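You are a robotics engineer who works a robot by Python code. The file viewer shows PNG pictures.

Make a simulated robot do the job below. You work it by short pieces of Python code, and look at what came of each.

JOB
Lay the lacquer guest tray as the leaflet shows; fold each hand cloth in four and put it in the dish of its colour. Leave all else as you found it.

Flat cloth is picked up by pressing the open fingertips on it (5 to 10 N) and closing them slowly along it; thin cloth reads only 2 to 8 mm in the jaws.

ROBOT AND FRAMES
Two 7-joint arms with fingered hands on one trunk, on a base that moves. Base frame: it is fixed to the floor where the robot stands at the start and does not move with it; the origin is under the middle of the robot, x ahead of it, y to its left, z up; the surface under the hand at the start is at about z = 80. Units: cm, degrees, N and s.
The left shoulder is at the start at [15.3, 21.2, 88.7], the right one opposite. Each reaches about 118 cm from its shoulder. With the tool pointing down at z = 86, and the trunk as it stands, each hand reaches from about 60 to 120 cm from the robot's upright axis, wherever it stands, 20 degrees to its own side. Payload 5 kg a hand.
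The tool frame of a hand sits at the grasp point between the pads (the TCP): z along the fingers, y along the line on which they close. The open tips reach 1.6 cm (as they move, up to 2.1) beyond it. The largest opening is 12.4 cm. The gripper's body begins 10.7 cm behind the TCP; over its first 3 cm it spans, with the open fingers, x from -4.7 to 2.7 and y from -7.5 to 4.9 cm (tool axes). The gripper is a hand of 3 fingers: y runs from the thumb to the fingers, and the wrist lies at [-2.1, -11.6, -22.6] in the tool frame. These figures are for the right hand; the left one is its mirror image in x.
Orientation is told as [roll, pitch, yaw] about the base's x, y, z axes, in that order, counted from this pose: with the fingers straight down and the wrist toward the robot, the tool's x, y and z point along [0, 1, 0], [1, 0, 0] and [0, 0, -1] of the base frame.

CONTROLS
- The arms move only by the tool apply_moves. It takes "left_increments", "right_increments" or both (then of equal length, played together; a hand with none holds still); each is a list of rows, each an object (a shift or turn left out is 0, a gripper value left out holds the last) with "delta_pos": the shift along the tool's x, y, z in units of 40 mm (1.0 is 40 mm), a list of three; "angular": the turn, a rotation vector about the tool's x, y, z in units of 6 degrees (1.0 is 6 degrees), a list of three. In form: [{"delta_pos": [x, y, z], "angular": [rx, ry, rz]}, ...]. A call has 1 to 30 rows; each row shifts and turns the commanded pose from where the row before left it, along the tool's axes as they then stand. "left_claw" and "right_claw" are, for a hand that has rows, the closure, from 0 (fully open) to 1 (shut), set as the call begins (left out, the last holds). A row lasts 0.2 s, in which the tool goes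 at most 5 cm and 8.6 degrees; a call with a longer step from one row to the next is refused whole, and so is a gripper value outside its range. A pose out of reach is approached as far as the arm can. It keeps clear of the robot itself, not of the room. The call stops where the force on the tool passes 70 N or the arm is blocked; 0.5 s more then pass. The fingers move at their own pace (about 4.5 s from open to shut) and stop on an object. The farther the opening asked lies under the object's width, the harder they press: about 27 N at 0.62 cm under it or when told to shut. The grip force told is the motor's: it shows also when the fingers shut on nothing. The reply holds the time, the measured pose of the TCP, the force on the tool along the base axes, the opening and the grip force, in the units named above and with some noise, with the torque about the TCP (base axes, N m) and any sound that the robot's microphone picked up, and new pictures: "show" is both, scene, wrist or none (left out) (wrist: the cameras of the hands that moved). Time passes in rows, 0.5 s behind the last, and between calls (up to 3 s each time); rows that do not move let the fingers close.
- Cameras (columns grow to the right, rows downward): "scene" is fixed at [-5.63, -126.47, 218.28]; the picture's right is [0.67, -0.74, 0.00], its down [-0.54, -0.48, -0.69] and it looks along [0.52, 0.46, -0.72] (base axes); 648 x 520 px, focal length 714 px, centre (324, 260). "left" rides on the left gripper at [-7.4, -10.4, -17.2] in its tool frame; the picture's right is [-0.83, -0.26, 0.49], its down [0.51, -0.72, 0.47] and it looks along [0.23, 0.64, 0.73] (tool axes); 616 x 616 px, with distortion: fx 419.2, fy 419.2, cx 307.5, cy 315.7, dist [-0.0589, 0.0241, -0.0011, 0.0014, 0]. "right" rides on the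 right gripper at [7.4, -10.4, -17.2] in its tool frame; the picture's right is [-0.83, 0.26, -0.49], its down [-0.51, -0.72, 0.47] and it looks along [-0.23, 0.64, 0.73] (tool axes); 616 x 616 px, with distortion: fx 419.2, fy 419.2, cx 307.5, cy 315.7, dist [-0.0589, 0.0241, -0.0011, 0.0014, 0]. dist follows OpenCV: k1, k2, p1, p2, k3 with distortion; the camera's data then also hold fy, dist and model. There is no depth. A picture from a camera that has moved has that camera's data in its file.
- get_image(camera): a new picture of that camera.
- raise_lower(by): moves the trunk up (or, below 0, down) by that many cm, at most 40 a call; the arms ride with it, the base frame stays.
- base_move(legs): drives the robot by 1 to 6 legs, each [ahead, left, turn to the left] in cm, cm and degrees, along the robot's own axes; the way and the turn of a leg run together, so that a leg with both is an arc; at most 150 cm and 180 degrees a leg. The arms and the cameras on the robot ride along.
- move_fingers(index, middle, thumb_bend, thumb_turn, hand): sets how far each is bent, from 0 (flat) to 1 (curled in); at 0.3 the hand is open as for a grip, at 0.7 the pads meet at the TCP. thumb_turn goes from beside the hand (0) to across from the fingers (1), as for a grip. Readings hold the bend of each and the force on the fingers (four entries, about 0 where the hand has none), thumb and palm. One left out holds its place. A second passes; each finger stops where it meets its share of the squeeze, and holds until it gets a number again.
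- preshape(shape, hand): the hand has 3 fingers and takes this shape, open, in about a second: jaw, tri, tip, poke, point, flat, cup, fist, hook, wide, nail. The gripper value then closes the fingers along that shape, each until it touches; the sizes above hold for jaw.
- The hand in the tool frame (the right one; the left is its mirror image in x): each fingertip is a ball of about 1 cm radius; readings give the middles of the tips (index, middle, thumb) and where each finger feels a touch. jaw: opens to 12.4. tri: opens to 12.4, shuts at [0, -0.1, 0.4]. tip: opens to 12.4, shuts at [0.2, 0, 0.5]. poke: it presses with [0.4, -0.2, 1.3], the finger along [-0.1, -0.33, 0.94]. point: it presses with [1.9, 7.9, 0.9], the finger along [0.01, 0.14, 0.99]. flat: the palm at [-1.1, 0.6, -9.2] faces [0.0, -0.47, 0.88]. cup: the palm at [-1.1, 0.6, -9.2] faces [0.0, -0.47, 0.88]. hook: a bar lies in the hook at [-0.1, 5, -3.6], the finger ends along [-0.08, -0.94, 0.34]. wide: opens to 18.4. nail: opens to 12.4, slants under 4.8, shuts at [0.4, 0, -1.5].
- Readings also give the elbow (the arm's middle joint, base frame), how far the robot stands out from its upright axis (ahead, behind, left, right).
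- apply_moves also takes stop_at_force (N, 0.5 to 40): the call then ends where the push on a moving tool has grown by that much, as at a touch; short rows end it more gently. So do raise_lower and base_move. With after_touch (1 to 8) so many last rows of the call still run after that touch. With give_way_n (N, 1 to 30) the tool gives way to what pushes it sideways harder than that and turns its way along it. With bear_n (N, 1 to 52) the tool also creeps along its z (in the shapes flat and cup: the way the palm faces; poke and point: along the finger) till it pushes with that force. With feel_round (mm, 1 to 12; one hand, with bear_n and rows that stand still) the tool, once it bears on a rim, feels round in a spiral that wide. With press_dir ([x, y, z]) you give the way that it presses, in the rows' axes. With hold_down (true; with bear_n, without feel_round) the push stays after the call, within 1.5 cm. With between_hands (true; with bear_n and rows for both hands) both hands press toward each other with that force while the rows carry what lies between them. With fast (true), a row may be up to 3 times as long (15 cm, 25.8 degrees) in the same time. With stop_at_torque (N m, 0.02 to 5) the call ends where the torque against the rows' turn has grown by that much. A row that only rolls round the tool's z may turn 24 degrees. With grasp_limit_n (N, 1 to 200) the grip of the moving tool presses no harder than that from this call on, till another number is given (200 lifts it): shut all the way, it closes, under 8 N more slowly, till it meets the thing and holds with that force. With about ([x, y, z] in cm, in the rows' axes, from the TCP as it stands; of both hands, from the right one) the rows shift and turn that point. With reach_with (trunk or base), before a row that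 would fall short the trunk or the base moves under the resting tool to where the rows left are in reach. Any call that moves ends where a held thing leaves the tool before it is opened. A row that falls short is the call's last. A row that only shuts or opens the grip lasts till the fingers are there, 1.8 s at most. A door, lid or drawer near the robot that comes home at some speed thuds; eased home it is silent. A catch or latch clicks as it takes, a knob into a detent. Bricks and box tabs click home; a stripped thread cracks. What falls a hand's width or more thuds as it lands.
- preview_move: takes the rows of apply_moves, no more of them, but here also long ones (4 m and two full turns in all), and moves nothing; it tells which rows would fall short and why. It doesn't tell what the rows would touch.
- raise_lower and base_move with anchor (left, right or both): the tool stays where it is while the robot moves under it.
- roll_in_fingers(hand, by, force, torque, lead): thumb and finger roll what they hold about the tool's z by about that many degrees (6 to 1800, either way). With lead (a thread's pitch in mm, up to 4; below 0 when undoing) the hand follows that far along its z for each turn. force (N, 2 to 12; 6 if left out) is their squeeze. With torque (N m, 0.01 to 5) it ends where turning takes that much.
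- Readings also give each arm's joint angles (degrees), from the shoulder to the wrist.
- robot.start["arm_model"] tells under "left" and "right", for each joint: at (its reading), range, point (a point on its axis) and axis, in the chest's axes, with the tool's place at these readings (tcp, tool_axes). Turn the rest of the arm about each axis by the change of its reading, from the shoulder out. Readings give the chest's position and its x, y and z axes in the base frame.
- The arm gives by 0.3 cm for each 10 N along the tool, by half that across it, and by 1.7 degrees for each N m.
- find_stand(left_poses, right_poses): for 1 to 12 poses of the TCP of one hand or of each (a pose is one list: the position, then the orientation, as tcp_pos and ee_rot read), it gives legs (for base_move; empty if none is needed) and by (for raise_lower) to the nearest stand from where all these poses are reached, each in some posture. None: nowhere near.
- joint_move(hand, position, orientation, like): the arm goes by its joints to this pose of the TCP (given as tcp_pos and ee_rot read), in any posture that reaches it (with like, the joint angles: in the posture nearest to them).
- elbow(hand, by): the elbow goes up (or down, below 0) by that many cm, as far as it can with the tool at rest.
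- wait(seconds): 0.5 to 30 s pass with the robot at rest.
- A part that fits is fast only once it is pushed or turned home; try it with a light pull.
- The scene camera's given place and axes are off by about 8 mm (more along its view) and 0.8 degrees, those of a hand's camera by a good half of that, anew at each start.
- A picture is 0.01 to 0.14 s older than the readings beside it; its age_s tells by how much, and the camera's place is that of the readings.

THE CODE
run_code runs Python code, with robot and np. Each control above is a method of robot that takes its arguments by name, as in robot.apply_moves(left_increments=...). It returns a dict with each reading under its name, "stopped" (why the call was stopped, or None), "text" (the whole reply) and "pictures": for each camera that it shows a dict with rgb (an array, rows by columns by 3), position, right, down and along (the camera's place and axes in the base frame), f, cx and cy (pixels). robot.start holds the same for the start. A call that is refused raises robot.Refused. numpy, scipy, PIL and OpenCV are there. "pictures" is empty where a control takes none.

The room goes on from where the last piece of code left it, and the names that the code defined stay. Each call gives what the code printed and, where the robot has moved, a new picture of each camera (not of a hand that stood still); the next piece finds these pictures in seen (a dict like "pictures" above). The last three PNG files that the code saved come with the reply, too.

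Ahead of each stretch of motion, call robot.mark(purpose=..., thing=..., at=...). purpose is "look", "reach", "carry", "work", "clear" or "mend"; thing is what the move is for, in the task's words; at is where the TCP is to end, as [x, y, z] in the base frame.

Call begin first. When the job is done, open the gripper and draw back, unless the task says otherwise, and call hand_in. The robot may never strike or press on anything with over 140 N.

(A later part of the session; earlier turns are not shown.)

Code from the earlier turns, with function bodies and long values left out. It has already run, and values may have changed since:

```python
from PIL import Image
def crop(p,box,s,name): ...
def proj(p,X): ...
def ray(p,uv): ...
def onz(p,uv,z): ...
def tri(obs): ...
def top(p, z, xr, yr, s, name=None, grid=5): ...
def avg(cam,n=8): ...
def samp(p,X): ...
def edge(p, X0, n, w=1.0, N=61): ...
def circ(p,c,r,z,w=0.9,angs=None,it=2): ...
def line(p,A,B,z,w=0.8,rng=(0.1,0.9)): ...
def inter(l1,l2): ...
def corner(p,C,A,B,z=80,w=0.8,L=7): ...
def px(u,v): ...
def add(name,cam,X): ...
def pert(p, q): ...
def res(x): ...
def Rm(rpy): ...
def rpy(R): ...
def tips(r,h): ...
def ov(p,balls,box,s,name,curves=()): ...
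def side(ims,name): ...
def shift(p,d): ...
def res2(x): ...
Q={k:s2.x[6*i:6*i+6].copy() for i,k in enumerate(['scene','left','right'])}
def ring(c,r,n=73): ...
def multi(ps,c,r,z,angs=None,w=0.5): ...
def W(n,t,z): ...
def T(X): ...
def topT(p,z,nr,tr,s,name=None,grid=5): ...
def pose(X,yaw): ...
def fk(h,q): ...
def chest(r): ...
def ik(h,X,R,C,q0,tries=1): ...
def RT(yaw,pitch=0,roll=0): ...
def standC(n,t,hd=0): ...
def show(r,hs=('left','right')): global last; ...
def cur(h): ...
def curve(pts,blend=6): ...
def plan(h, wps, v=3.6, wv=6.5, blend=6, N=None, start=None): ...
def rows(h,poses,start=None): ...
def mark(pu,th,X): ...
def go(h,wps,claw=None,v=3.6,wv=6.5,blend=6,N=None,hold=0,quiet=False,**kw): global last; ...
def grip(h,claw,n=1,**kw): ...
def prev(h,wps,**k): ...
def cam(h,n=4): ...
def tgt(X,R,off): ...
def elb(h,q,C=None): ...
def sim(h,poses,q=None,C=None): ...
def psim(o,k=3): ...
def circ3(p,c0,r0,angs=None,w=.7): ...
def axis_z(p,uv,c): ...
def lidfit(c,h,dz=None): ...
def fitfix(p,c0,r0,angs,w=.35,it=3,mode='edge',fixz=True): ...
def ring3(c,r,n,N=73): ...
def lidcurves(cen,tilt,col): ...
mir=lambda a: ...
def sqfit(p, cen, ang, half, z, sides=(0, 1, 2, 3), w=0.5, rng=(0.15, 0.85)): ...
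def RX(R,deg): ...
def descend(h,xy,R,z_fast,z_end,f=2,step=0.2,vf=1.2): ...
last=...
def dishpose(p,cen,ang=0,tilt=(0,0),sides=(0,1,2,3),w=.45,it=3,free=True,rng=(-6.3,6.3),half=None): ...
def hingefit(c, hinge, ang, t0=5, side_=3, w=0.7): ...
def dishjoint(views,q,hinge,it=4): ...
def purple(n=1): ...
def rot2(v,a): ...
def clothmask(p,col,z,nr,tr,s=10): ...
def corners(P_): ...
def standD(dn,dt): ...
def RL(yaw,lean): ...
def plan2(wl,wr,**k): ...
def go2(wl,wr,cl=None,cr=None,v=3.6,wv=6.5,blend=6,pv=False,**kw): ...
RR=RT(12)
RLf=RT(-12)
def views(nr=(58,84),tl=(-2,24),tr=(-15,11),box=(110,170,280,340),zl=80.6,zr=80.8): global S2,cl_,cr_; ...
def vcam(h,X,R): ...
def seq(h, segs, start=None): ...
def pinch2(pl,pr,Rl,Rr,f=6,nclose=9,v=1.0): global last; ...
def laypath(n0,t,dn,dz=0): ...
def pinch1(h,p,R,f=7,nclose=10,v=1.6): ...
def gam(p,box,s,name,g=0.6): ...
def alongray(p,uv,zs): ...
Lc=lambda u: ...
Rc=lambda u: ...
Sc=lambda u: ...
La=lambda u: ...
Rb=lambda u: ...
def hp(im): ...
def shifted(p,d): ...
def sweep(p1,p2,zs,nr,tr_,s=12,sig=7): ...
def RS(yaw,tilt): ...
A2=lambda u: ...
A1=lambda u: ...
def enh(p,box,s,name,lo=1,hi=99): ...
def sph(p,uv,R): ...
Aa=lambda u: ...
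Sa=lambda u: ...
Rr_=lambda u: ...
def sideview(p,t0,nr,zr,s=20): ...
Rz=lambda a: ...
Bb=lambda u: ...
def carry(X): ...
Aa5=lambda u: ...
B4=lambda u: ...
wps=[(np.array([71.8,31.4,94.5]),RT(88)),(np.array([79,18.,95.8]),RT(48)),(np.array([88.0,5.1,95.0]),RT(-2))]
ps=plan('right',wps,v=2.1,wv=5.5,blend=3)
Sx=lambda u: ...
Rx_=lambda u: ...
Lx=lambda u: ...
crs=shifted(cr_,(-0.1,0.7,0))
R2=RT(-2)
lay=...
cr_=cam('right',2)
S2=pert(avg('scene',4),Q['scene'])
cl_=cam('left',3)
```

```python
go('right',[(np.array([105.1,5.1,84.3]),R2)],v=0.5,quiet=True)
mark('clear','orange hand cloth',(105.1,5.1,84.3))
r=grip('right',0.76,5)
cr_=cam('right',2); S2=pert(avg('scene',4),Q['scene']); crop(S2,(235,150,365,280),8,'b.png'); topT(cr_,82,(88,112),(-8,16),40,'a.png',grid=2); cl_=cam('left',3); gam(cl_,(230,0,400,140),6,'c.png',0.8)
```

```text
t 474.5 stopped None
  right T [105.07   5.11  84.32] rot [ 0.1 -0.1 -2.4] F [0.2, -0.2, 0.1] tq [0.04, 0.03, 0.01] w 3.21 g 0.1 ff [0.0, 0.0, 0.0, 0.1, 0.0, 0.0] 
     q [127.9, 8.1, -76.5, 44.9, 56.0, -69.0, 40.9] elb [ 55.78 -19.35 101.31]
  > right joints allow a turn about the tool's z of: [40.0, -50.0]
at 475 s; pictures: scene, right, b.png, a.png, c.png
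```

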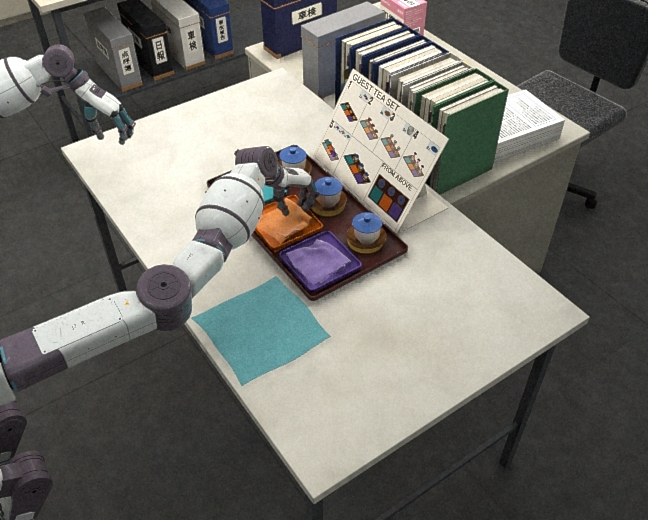

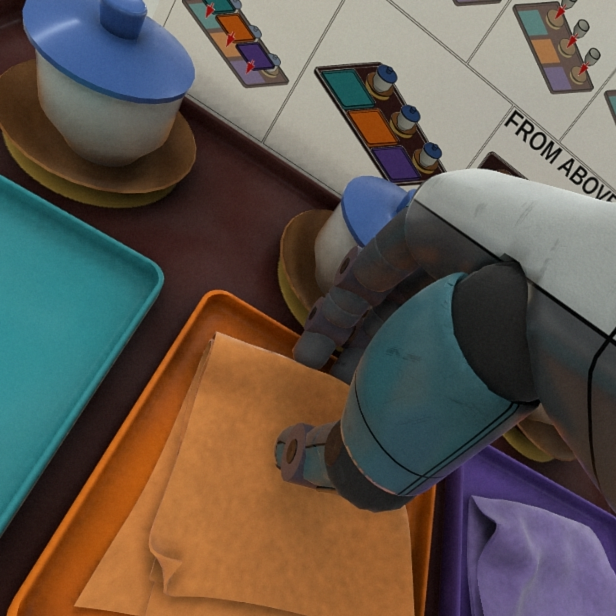

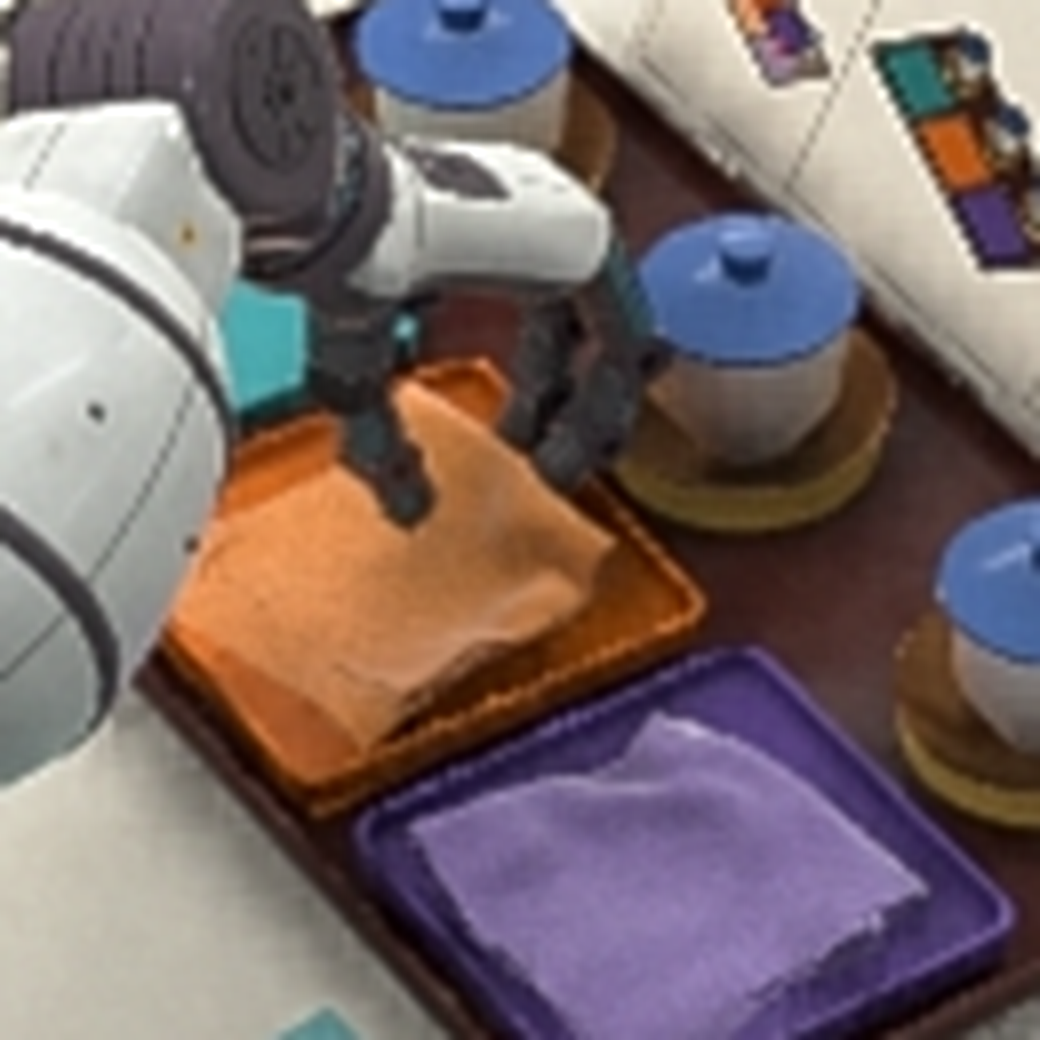

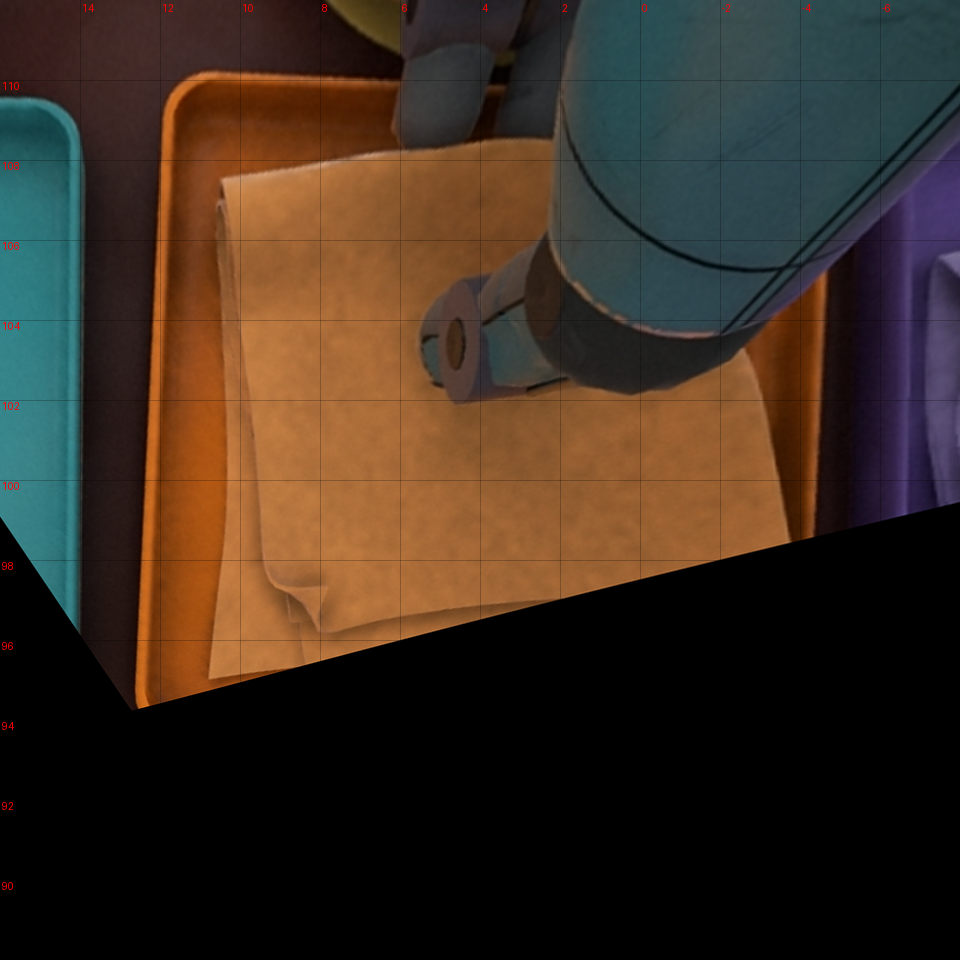

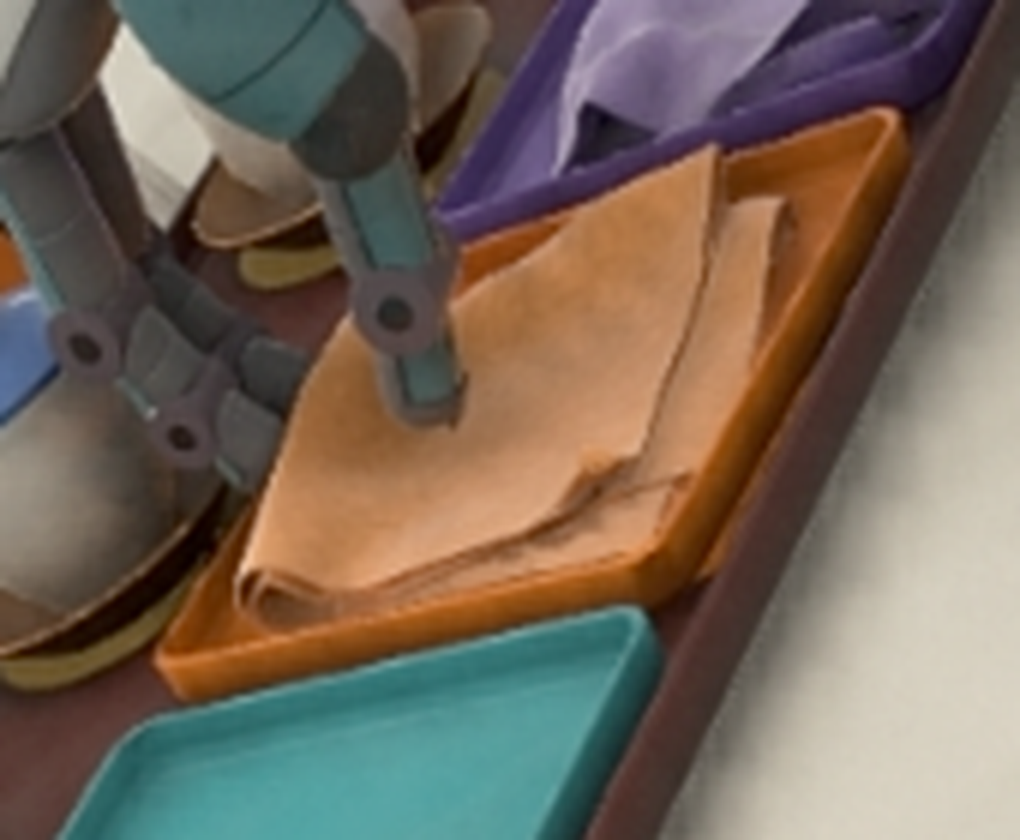

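```python
r=go('right',[(np.array([105.1,5.1,86.6]),R2),(np.array([102.0,4.0,88.0]),R2)],v=1.8,blend=2)
cr_=cam('right',3); S2=pert(avg('scene',6),Q['scene']); crop(S2,(235,160,355,280),9,'b.png'); topT(cr_,81.6,(88,112),(-8,16),40,'a.png',grid=2); cl_=cam('left',5); gam(cl_,(230,0,400,140),6,'c.png',0.8)
```

```text
t 476.2 stopped None
  right T [102.01   4.04  88.01] rot [ 0.1 -0.1 -1.9] F [-0.1, 0.1, 0.5] tq [0.0, 0.03, 0.0] w 3.21 g 0.0 ff [0.1, 0.0, 0.0, 0.1, 0.0, 0.0] 
     q [129.5, 13.3, -76.7, 55.3, 56.9, -73.5, 44.4] elb [ 55.28 -23.72 102.71]
  > right joints allow a turn about the tool's z of: [60.0, -60.0]
at 476 s; pictures: scene, right, b.png, a.png, c.png
```

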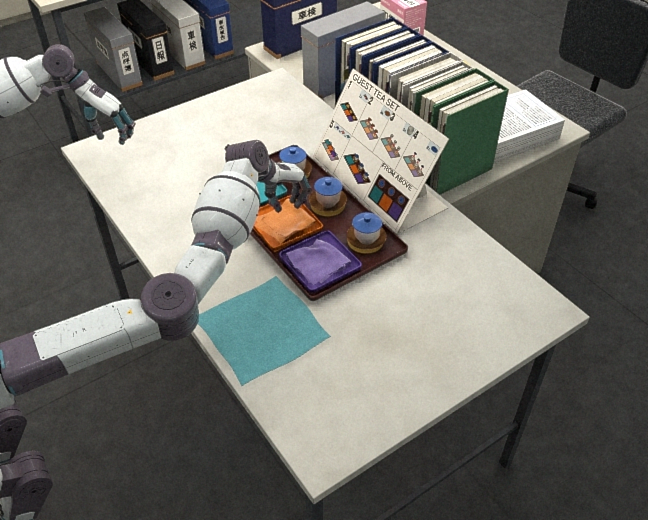

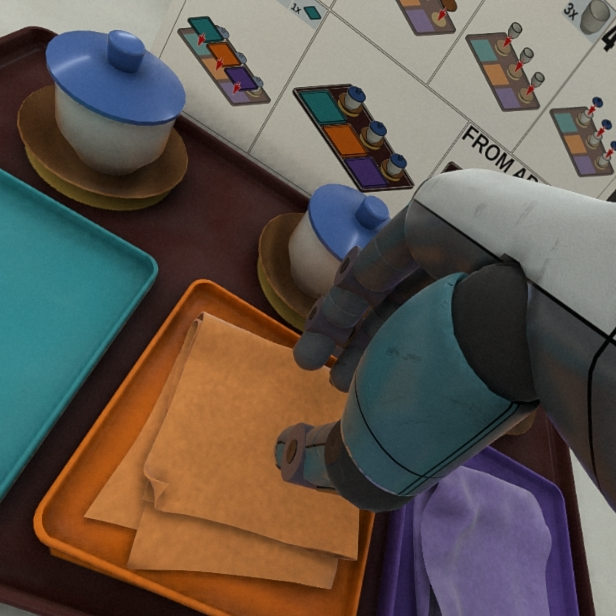

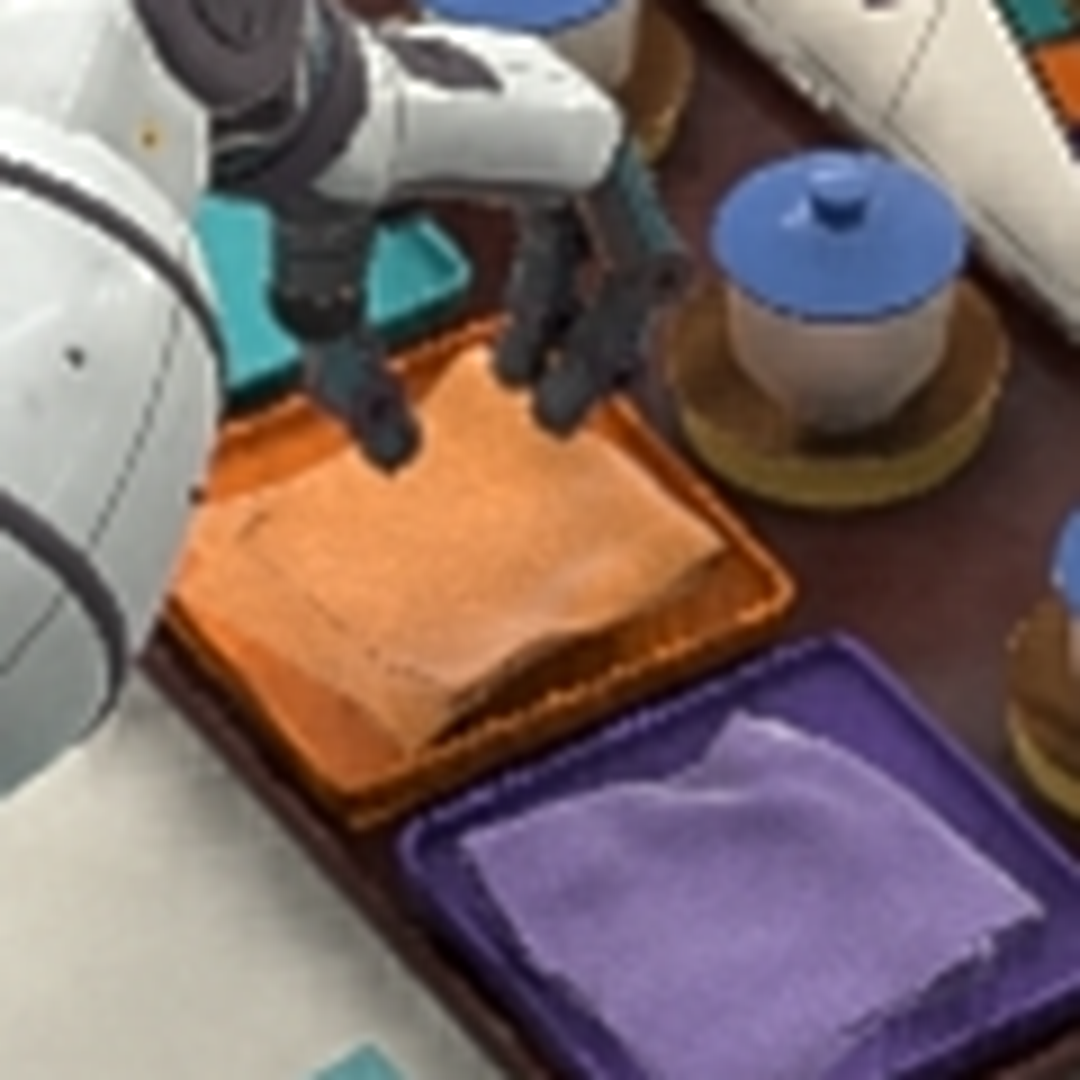

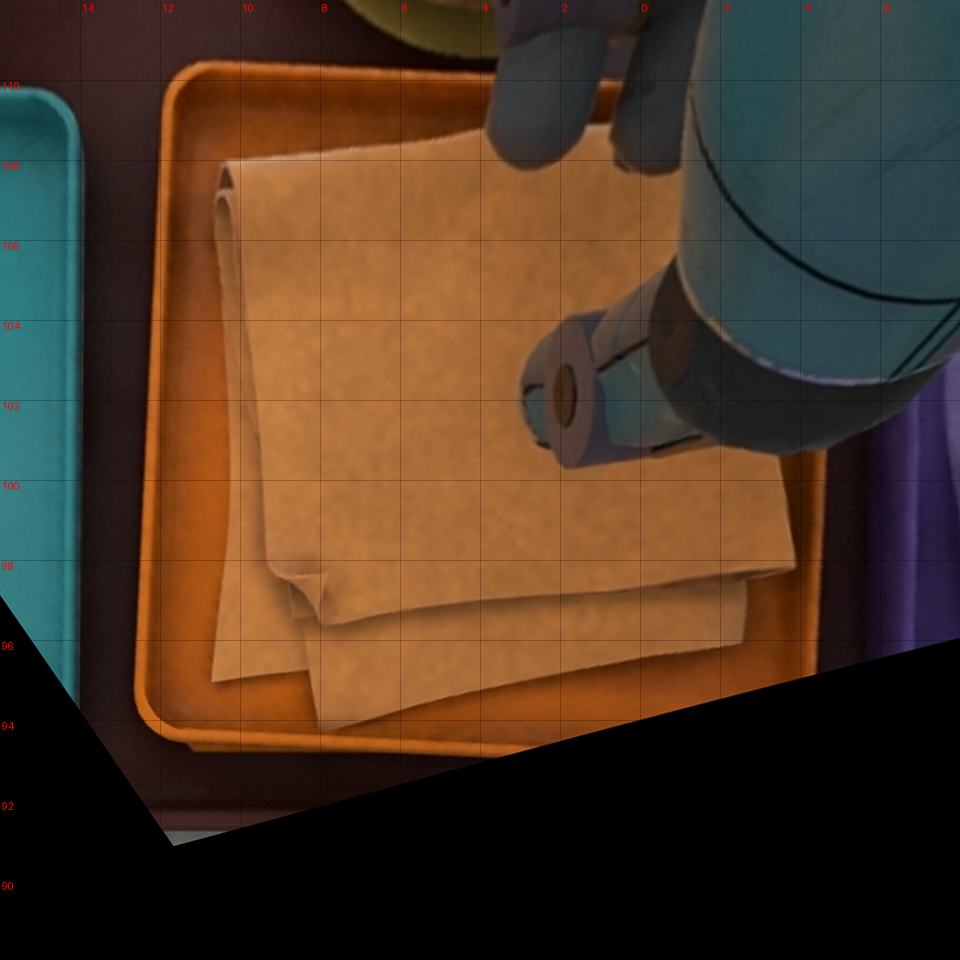

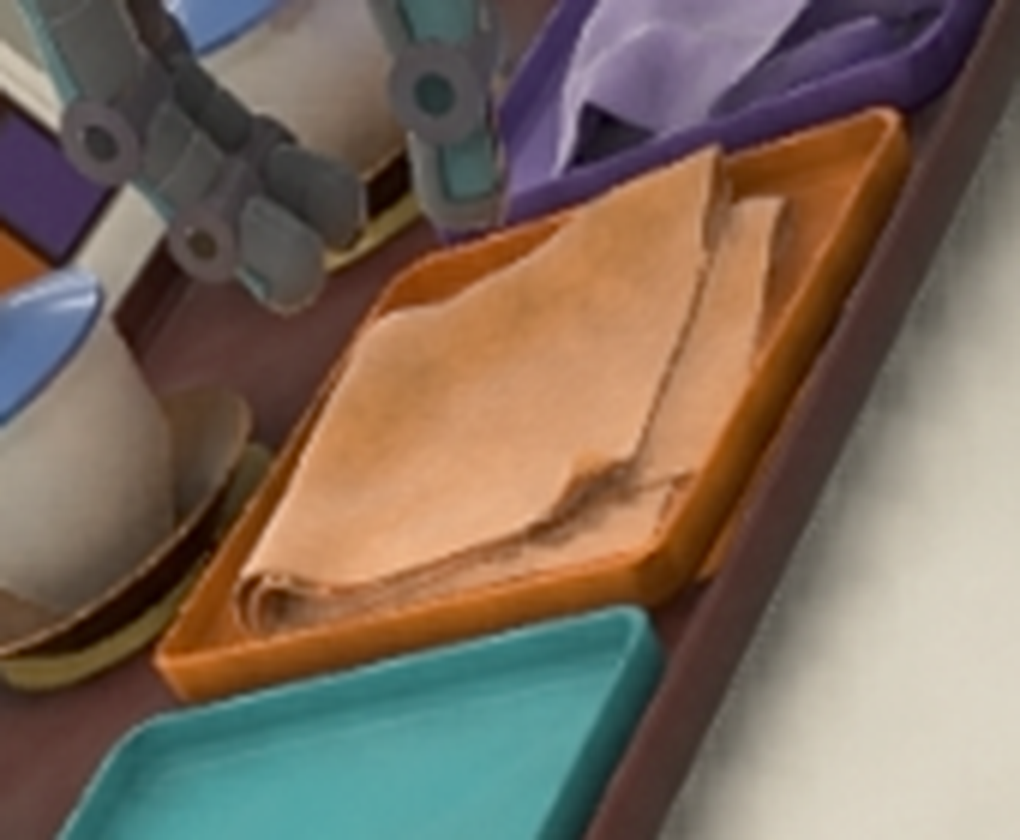

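```python
cr_=cam('right',8); cl_=cam('left',10)
gam(cr_,(70,440,210,590),7,'a.png',0.8); gam(cl_,(305,60,360,105),18,'c.png',0.9)
```

```text
at 476 s; pictures: a.png, c.png
```

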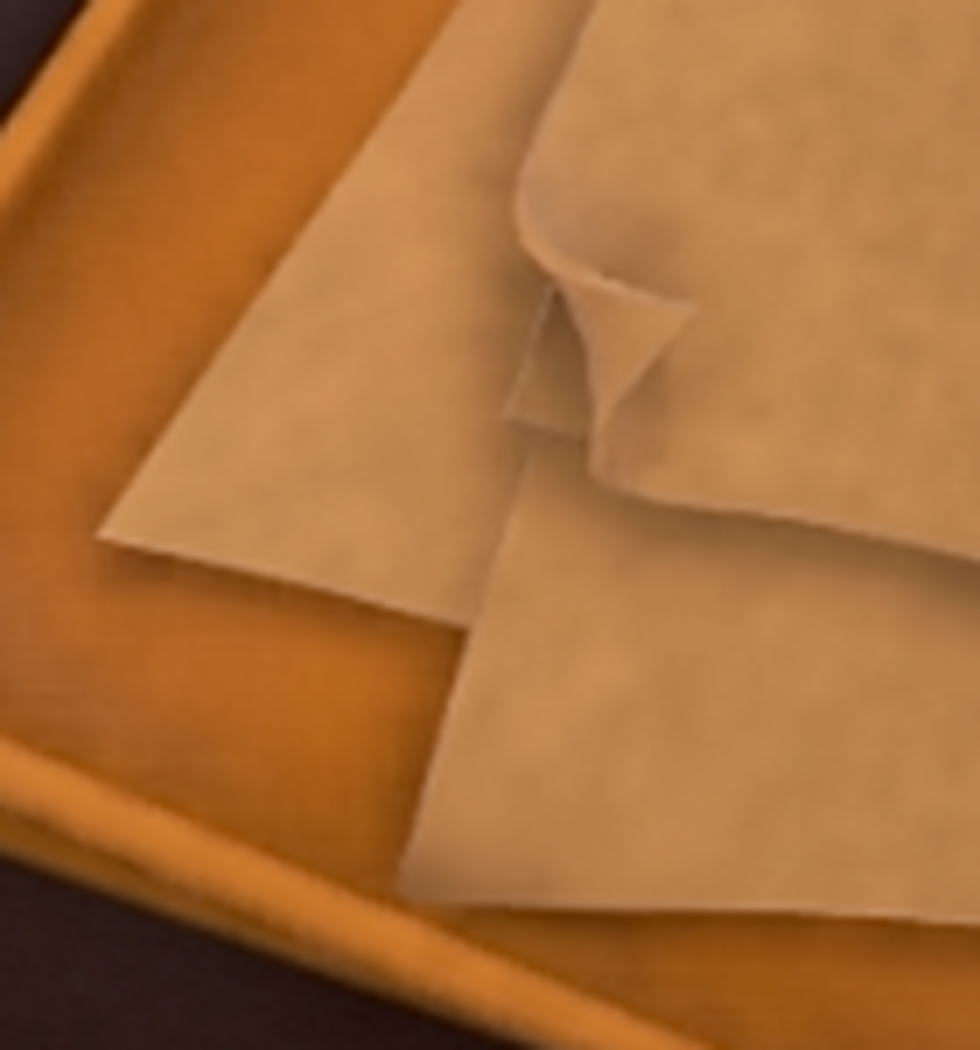

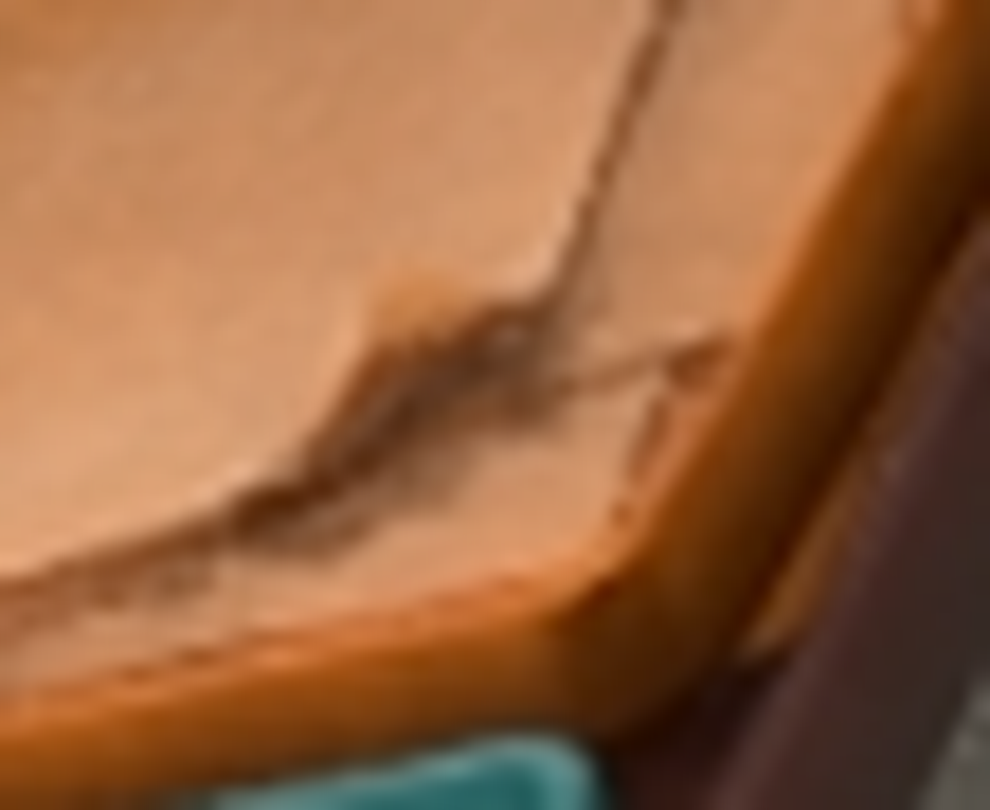

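```python
R3=RL(-2,3); th=(0,-2.6,0.35)
off=T(R3@np.array(th)); print(off)
P=lambda n,t,z:np.array([n-off[0],t-off[1],z])
mark('work','orange hand cloth (smoothing the turned-up corner)',tuple(P(96.5,9.0,83.4)))
go('right',[(P(99.1,6.2,85.5),R3),(P(98.9,6.4,83.95),R3),(P(96.6,8.9,83.8),R3)],v=0.9,blend=0.8,quiet=True)
r=robot.apply_moves(right_increments=[{}]*4,bear_n=4); show(r,('right',))
cl_=cam('left',4); gam(cl_,(280,30,380,110),10,'b.png',0.9)
mark('clear','orange hand cloth',(98.5,6,88))
r=go('right',[(P(96.5,9.0,86),R3),(np.array([98.0,4.0,89.0]),RT(0))],v=1.8,blend=1.5)
cr_=cam('right',4); cl_=cam('left',6); topT(cr_,81.6,(88,112),(-8,16),40,'a.png',grid=2); gam(cl_,(230,0,400,140),6,'c.png',0.8)
```

```text
[-2.58  0.09 -0.49]
t 480.1 stopped None
  right T [99.22  8.76 83.16] rot [-0.1 -2.8 -2. ] F [0.1, -0.1, 0.4] tq [0.02, 0.02, 0.0] w 2.89 g 5.2 ff [0.0, 0.0, 0.0, 0.0, 0.0, 0.0] 
     q [126.4, 13.6, -79.3, 63.8, 51.1, -72.9, 54.1] elb [ 55.2  -23.84  99.79]
  > right joints allow a turn about the tool's z of: [70.0, -80.0]
t 482.2 stopped None
  right T [98.05  3.89 88.97] rot [ 0.1 -0.4  0.2] F [0.2, -0.3, 0.0] tq [0.04, 0.03, 0.01] w 2.83 g 0.0 ff [0.0, 0.1, 0.1, 0.0, 0.0, 0.0] 
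     q [129.2, 18.3, -76.3, 66.5, 56.9, -76.5, 47.6] elb [ 54.45 -27.77 102.39]
  > right joints allow a turn about the tool's z of: [80.0, -80.0]
at 482 s; pictures: scene, right, b.png, a.png, c.png
```

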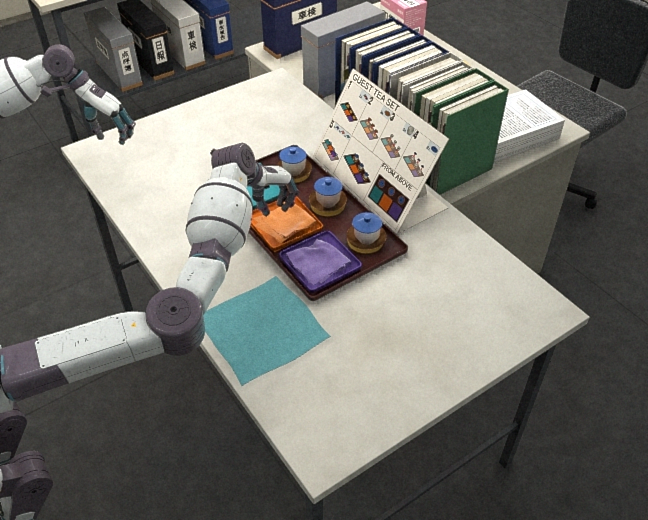

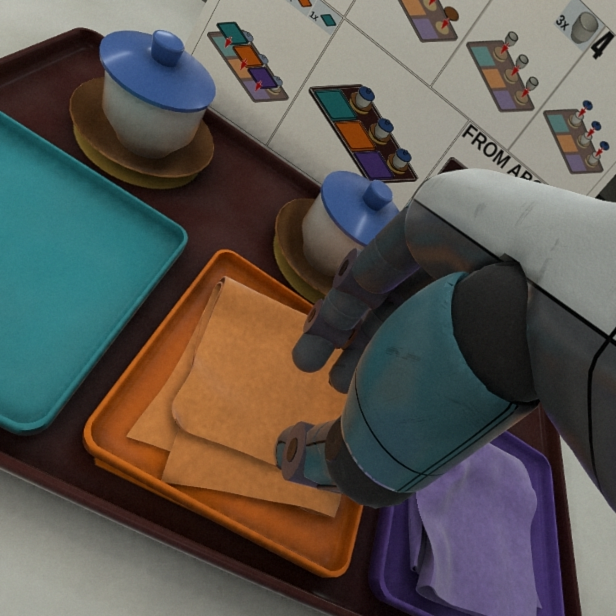

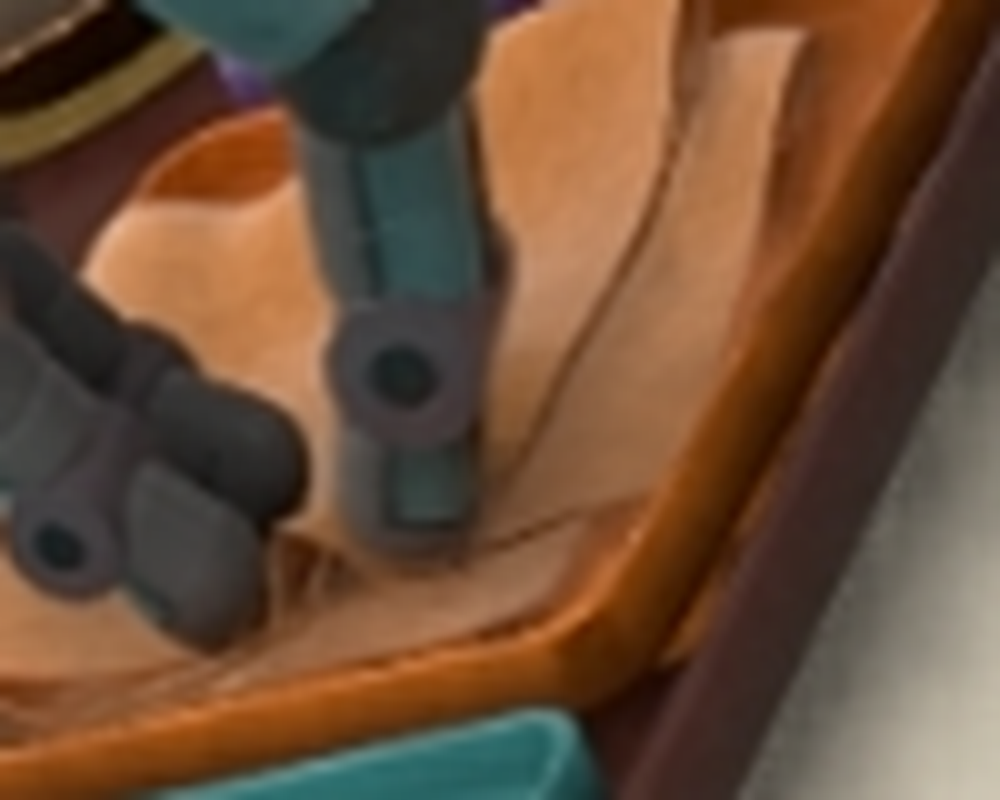

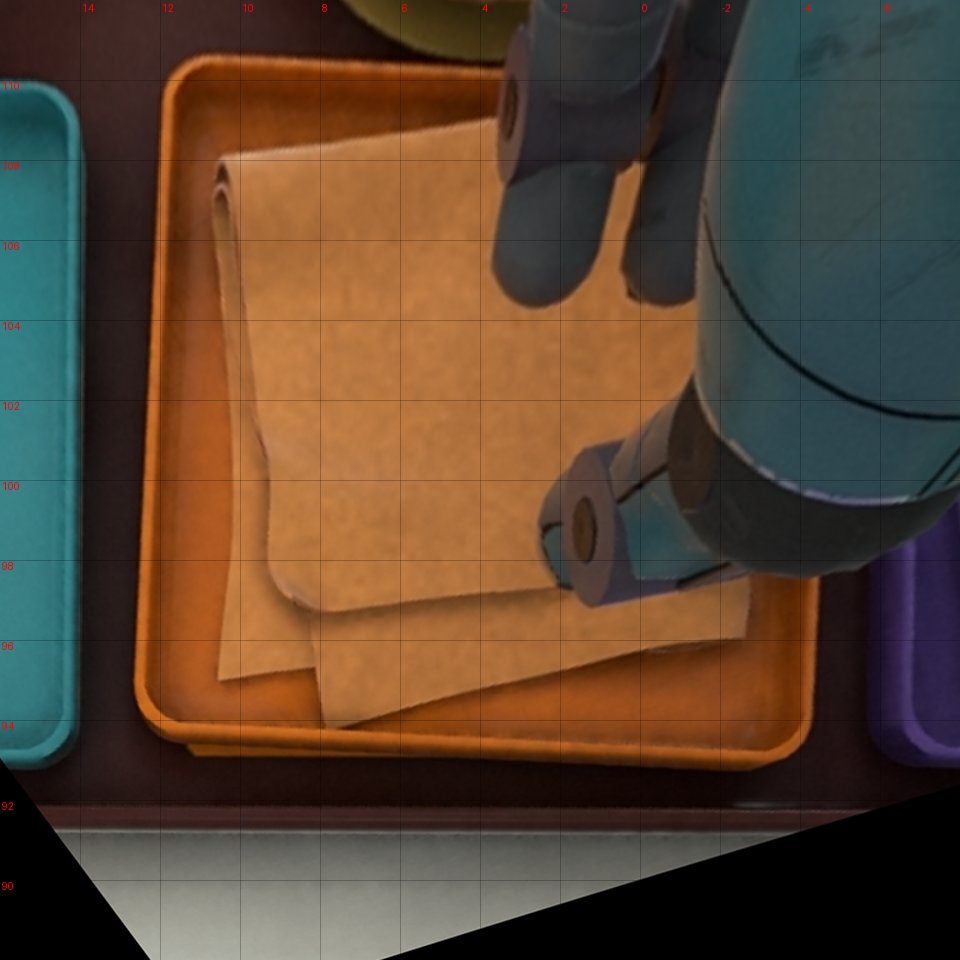

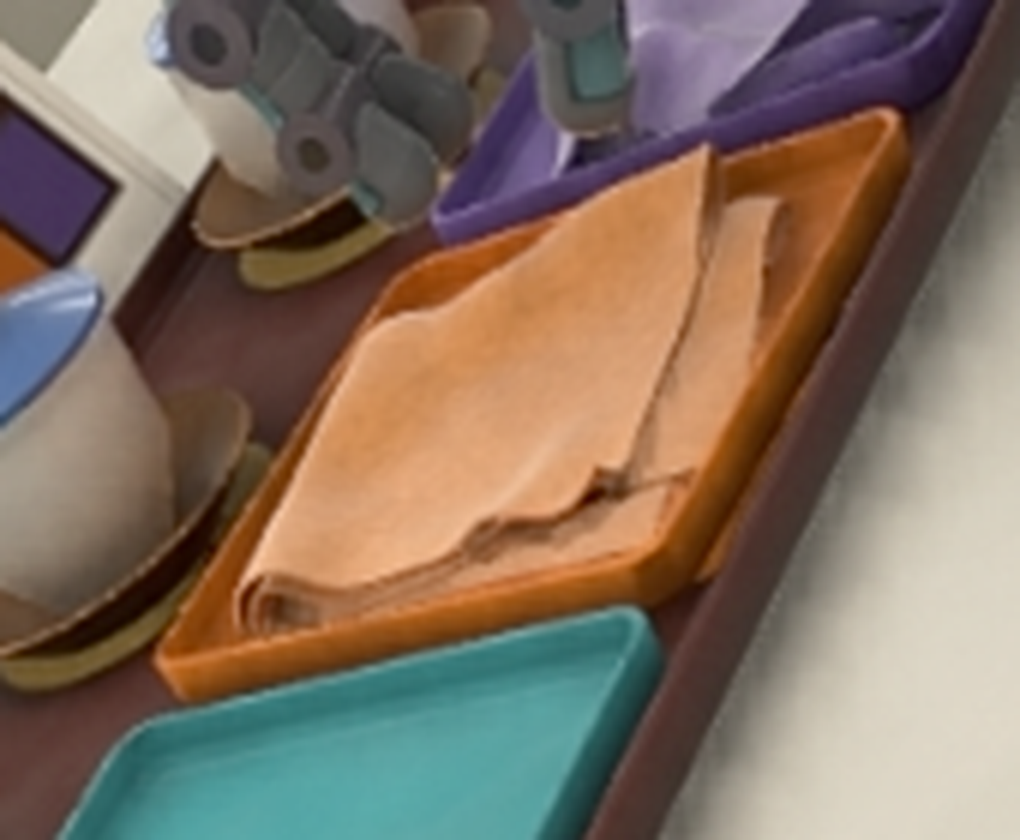

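```python
S2=pert(avg('scene',8),Q['scene']); topT(S2,80.1,(58,94),(-42,-6),25,'a.png',grid=2)
wl=[(np.array([74,15.,93.]),RT(-25)),(np.array([76.3,-8.,89.]),RT(-13)),(np.array([76.3,-12.7,85.5]),RLf)]
wr=[(np.array([86,-22.,90.]),RT(8)),(np.array([76.6,-34.3,85.7]),RR)]
a,b=plan2(wl,wr,blend=4,v=4.2); N=len(a); print(N)
pl=plan('left',wl,N=N,blend=4,v=4.2); pr=plan('right',wr,N=N,blend=4,v=4.2)
ol,orr=sim('left',pl),sim('right',pr)
for x,y in list(zip(ol,orr))[::3]+[(ol[-1],orr[-1])]:
    print(np.round(x[0]),np.round(y[0]),'q',np.round(x[1]),np.round(y[1]),'wrist d',round(np.linalg.norm(elb('left',x[1])[1]-elb('right',y[1])[1]),1))
for h,t,R,o in(('left',-13,RLf,ol),('right',-34,RR,orr)):
    ps=plan(h,[(np.array([76.3,t,93.5]),R),(np.array([60,t,93.]),R),(np.array([60,t,89.4]),R),(np.array([75,t,83.3]),R)],start=(o[-1][0],R))
    psim(sim(h,ps,q=o[-1][1]),3)
print(robot.preview_move(left_increments=a,right_increments=b)['text'].split('\n')[0])
```

```text
19
[73. 55. 92.] [98.  3. 89.] q [125.  73. -69.  88. 108. -76. -33.] [129.  19. -76.  68.  57. -77.  47.] wrist d 66.7
[73. 43. 92.] [95. -3. 89.] q [127.  70. -70. 100.  99. -71. -11.] [128.  28. -75.  77.  59. -77.  46.] wrist d 61.1
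[74. 31. 93.] [ 91. -11.  90.] q [129.  62. -73. 108.  87. -70.  12.] [127.  37. -74.  85.  62. -77.  42.] wrist d 54.9
[74. 19. 93.] [ 88. -18.  90.] q [132.  51. -75. 111.  77. -74.  34.] [126.  46. -72.  91.  66. -76.  37.] wrist d 48.5
[75.  6. 91.] [ 84. -24.  89.] q [133.  37. -79. 108.  68. -78.  52.] [124.  55. -71.  96.  69. -74.  32.] wrist d 41.5
[76. -6. 89.] [ 80. -30.  87.] q [133.  22. -82. 101.  62. -82.  65.] [121.  64. -70. 101.  73. -70.  27.] wrist d 34.0
[ 76. -13.  86.] [ 77. -34.  86.] q [131.  14. -84.  95.  58. -82.  70.] [119.  70. -69. 104.  75. -67.  23.] wrist d 30.6
[ 76. -13.  86.] [ 77. -34.  86.] q [131.  14. -84.  95.  58. -82.  70.] [119.  70. -69. 104.  75. -67.  23.] wrist d 30.6
   [ 76.3  -12.74  86.61] [132.  14. -84.  95.  58. -83.  69.] 0.01 [ 55.18  34.56 104.09]
   [ 71.67 -13.    93.27] [136.  14. -81. 100.  63. -89.  72.] 0.0 [ 54.83  34.67 107.87]
   [ 61.71 -13.    92.66] [137.  15. -80. 113.  64. -95.  83.] 0.0 [ 54.7   35.08 108.29]
   [ 65.98 -13.    86.97] [133.  15. -84. 109.  59. -90.  81.] 0.0 [ 54.95  35.55 104.9 ]
   [ 74.23 -13.    83.61] [131.  15. -86.  99.  56. -83.  73.] 0.0 [ 55.17  34.9  102.8 ]
   [ 75.  -13.   83.3] [130.  15. -86.  97.  56. -82.  72.] 0.01 [ 55.2   34.77 102.61]
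   [ 76.56 -34.26  86.81] [120.  69. -69. 104.  76. -68.  23.] 0.01 [ 27.81 -59.66  99.75]
   [ 71.62 -34.    93.27] [124.  73. -66. 109.  80. -75.  25.] 0.0 [ 25.19 -60.81 101.67]
   [ 61.68 -34.    92.65] [124.  84. -65. 123.  83. -73.  29.] 0.0 [ 16.38 -63.26 102.39]
   [ 66.   -34.    86.96] [120.  81. -69. 119.  77. -68.  28.] 0.0 [ 18.99 -62.72 101.12]
   [ 74.23 -34.    83.61] [118.  72. -71. 108.  74. -65.  25.] 0.0 [ 25.57 -60.59  99.35]
   [ 75.  -34.   83.3] [118.  71. -71. 107.  74. -65.  25.] 0.01 [ 26.16 -60.34  99.18]
every row is in reach
at 482 s; pictures: scene, a.png
```

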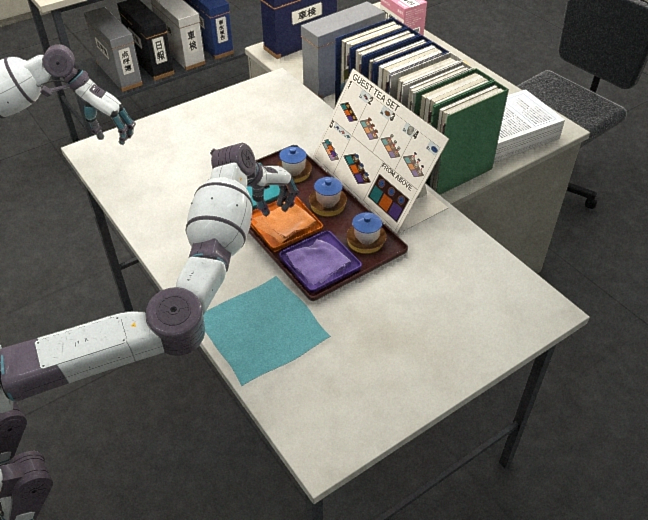

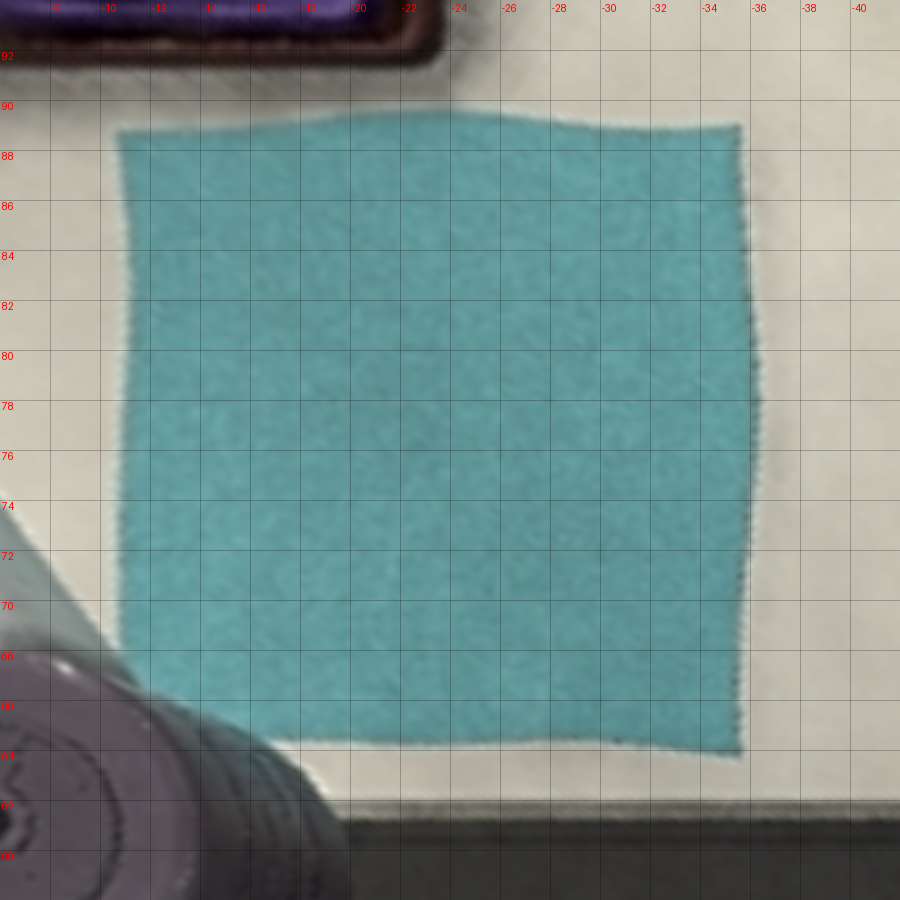

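```python
wl=[(np.array([74,15.,93.]),RT(-25)),(np.array([76.3,-8.,89.]),RT(-13)),(np.array([76.5,-13.1,85.5]),RLf)]
wr=[(np.array([86,-22.,90.]),RT(8)),(np.array([76.7,-34.6,85.7]),RR)]
mark('reach','teal hand cloth (ends of its mid-line)',(76.6,-23.8,82))
r=go2(wl,wr,cl=0.65,cr=0.65,blend=4,v=4.2,pv=True)
cl_,cr_=cam('left',2),cam('right',2); S2=pert(avg('scene',6),Q['scene']); crop(S2,(235,180,375,300),8,'b.png')
side([Image.fromarray(topT(cl_,79.9,(60,92),(-38,-8),22,grid=2)),Image.fromarray(topT(cr_,80.3,(60,92),(-40,-10),22,grid=2))],'a.png')
for h in('left','right'): print(h,[np.round(T(x),1) for x in tips(last,h)])
```

```text
every row is in reach
t 486.5 stopped None
  left T [ 76.24 -13.14  85.28] rot [  0.3  -0.2 -12.2] F [-0.3, -0.1, -0.1] tq [0.01, -0.08, 0.02] w 4.2 g 0.1 ff [0.0, 0.0, 0.1, 0.0, 0.0, 0.0] 
     q [131.1, 13.8, -84.4, 95.2, 57.1, -82.7, 69.8] elb [ 55.23  34.24 103.2 ]
  right T [ 76.64 -34.52  85.83] rot [ 0.2  0.4 11.8] F [0.1, -0.1, 0.1] tq [0.01, 0.03, 0.0] w 4.12 g 0.1 ff [0.0, 0.0, 0.1, 0.1, 0.0, 0.0] 
     q [118.9, 69.4, -68.5, 103.5, 75.6, -67.9, 22.7] elb [ 27.74 -59.63  99.3 ]
  > left joints allow a turn about the tool's z of: [170.0, -140.0]
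  > right joints allow a turn about the tool's z of: [160.0, -180.0]
left [array([ 79.1, -14.6,  84.8]), array([ 79.6, -12.3,  84.9]), array([ 73.1, -12.4,  84.9])]
right [array([ 79.5, -33. ,  85.3]), array([ 80. , -35.4,  85.3]), array([ 73.5, -35.2,  85.4])]
at 487 s; pictures: scene, right, left, b.png, a.png
```

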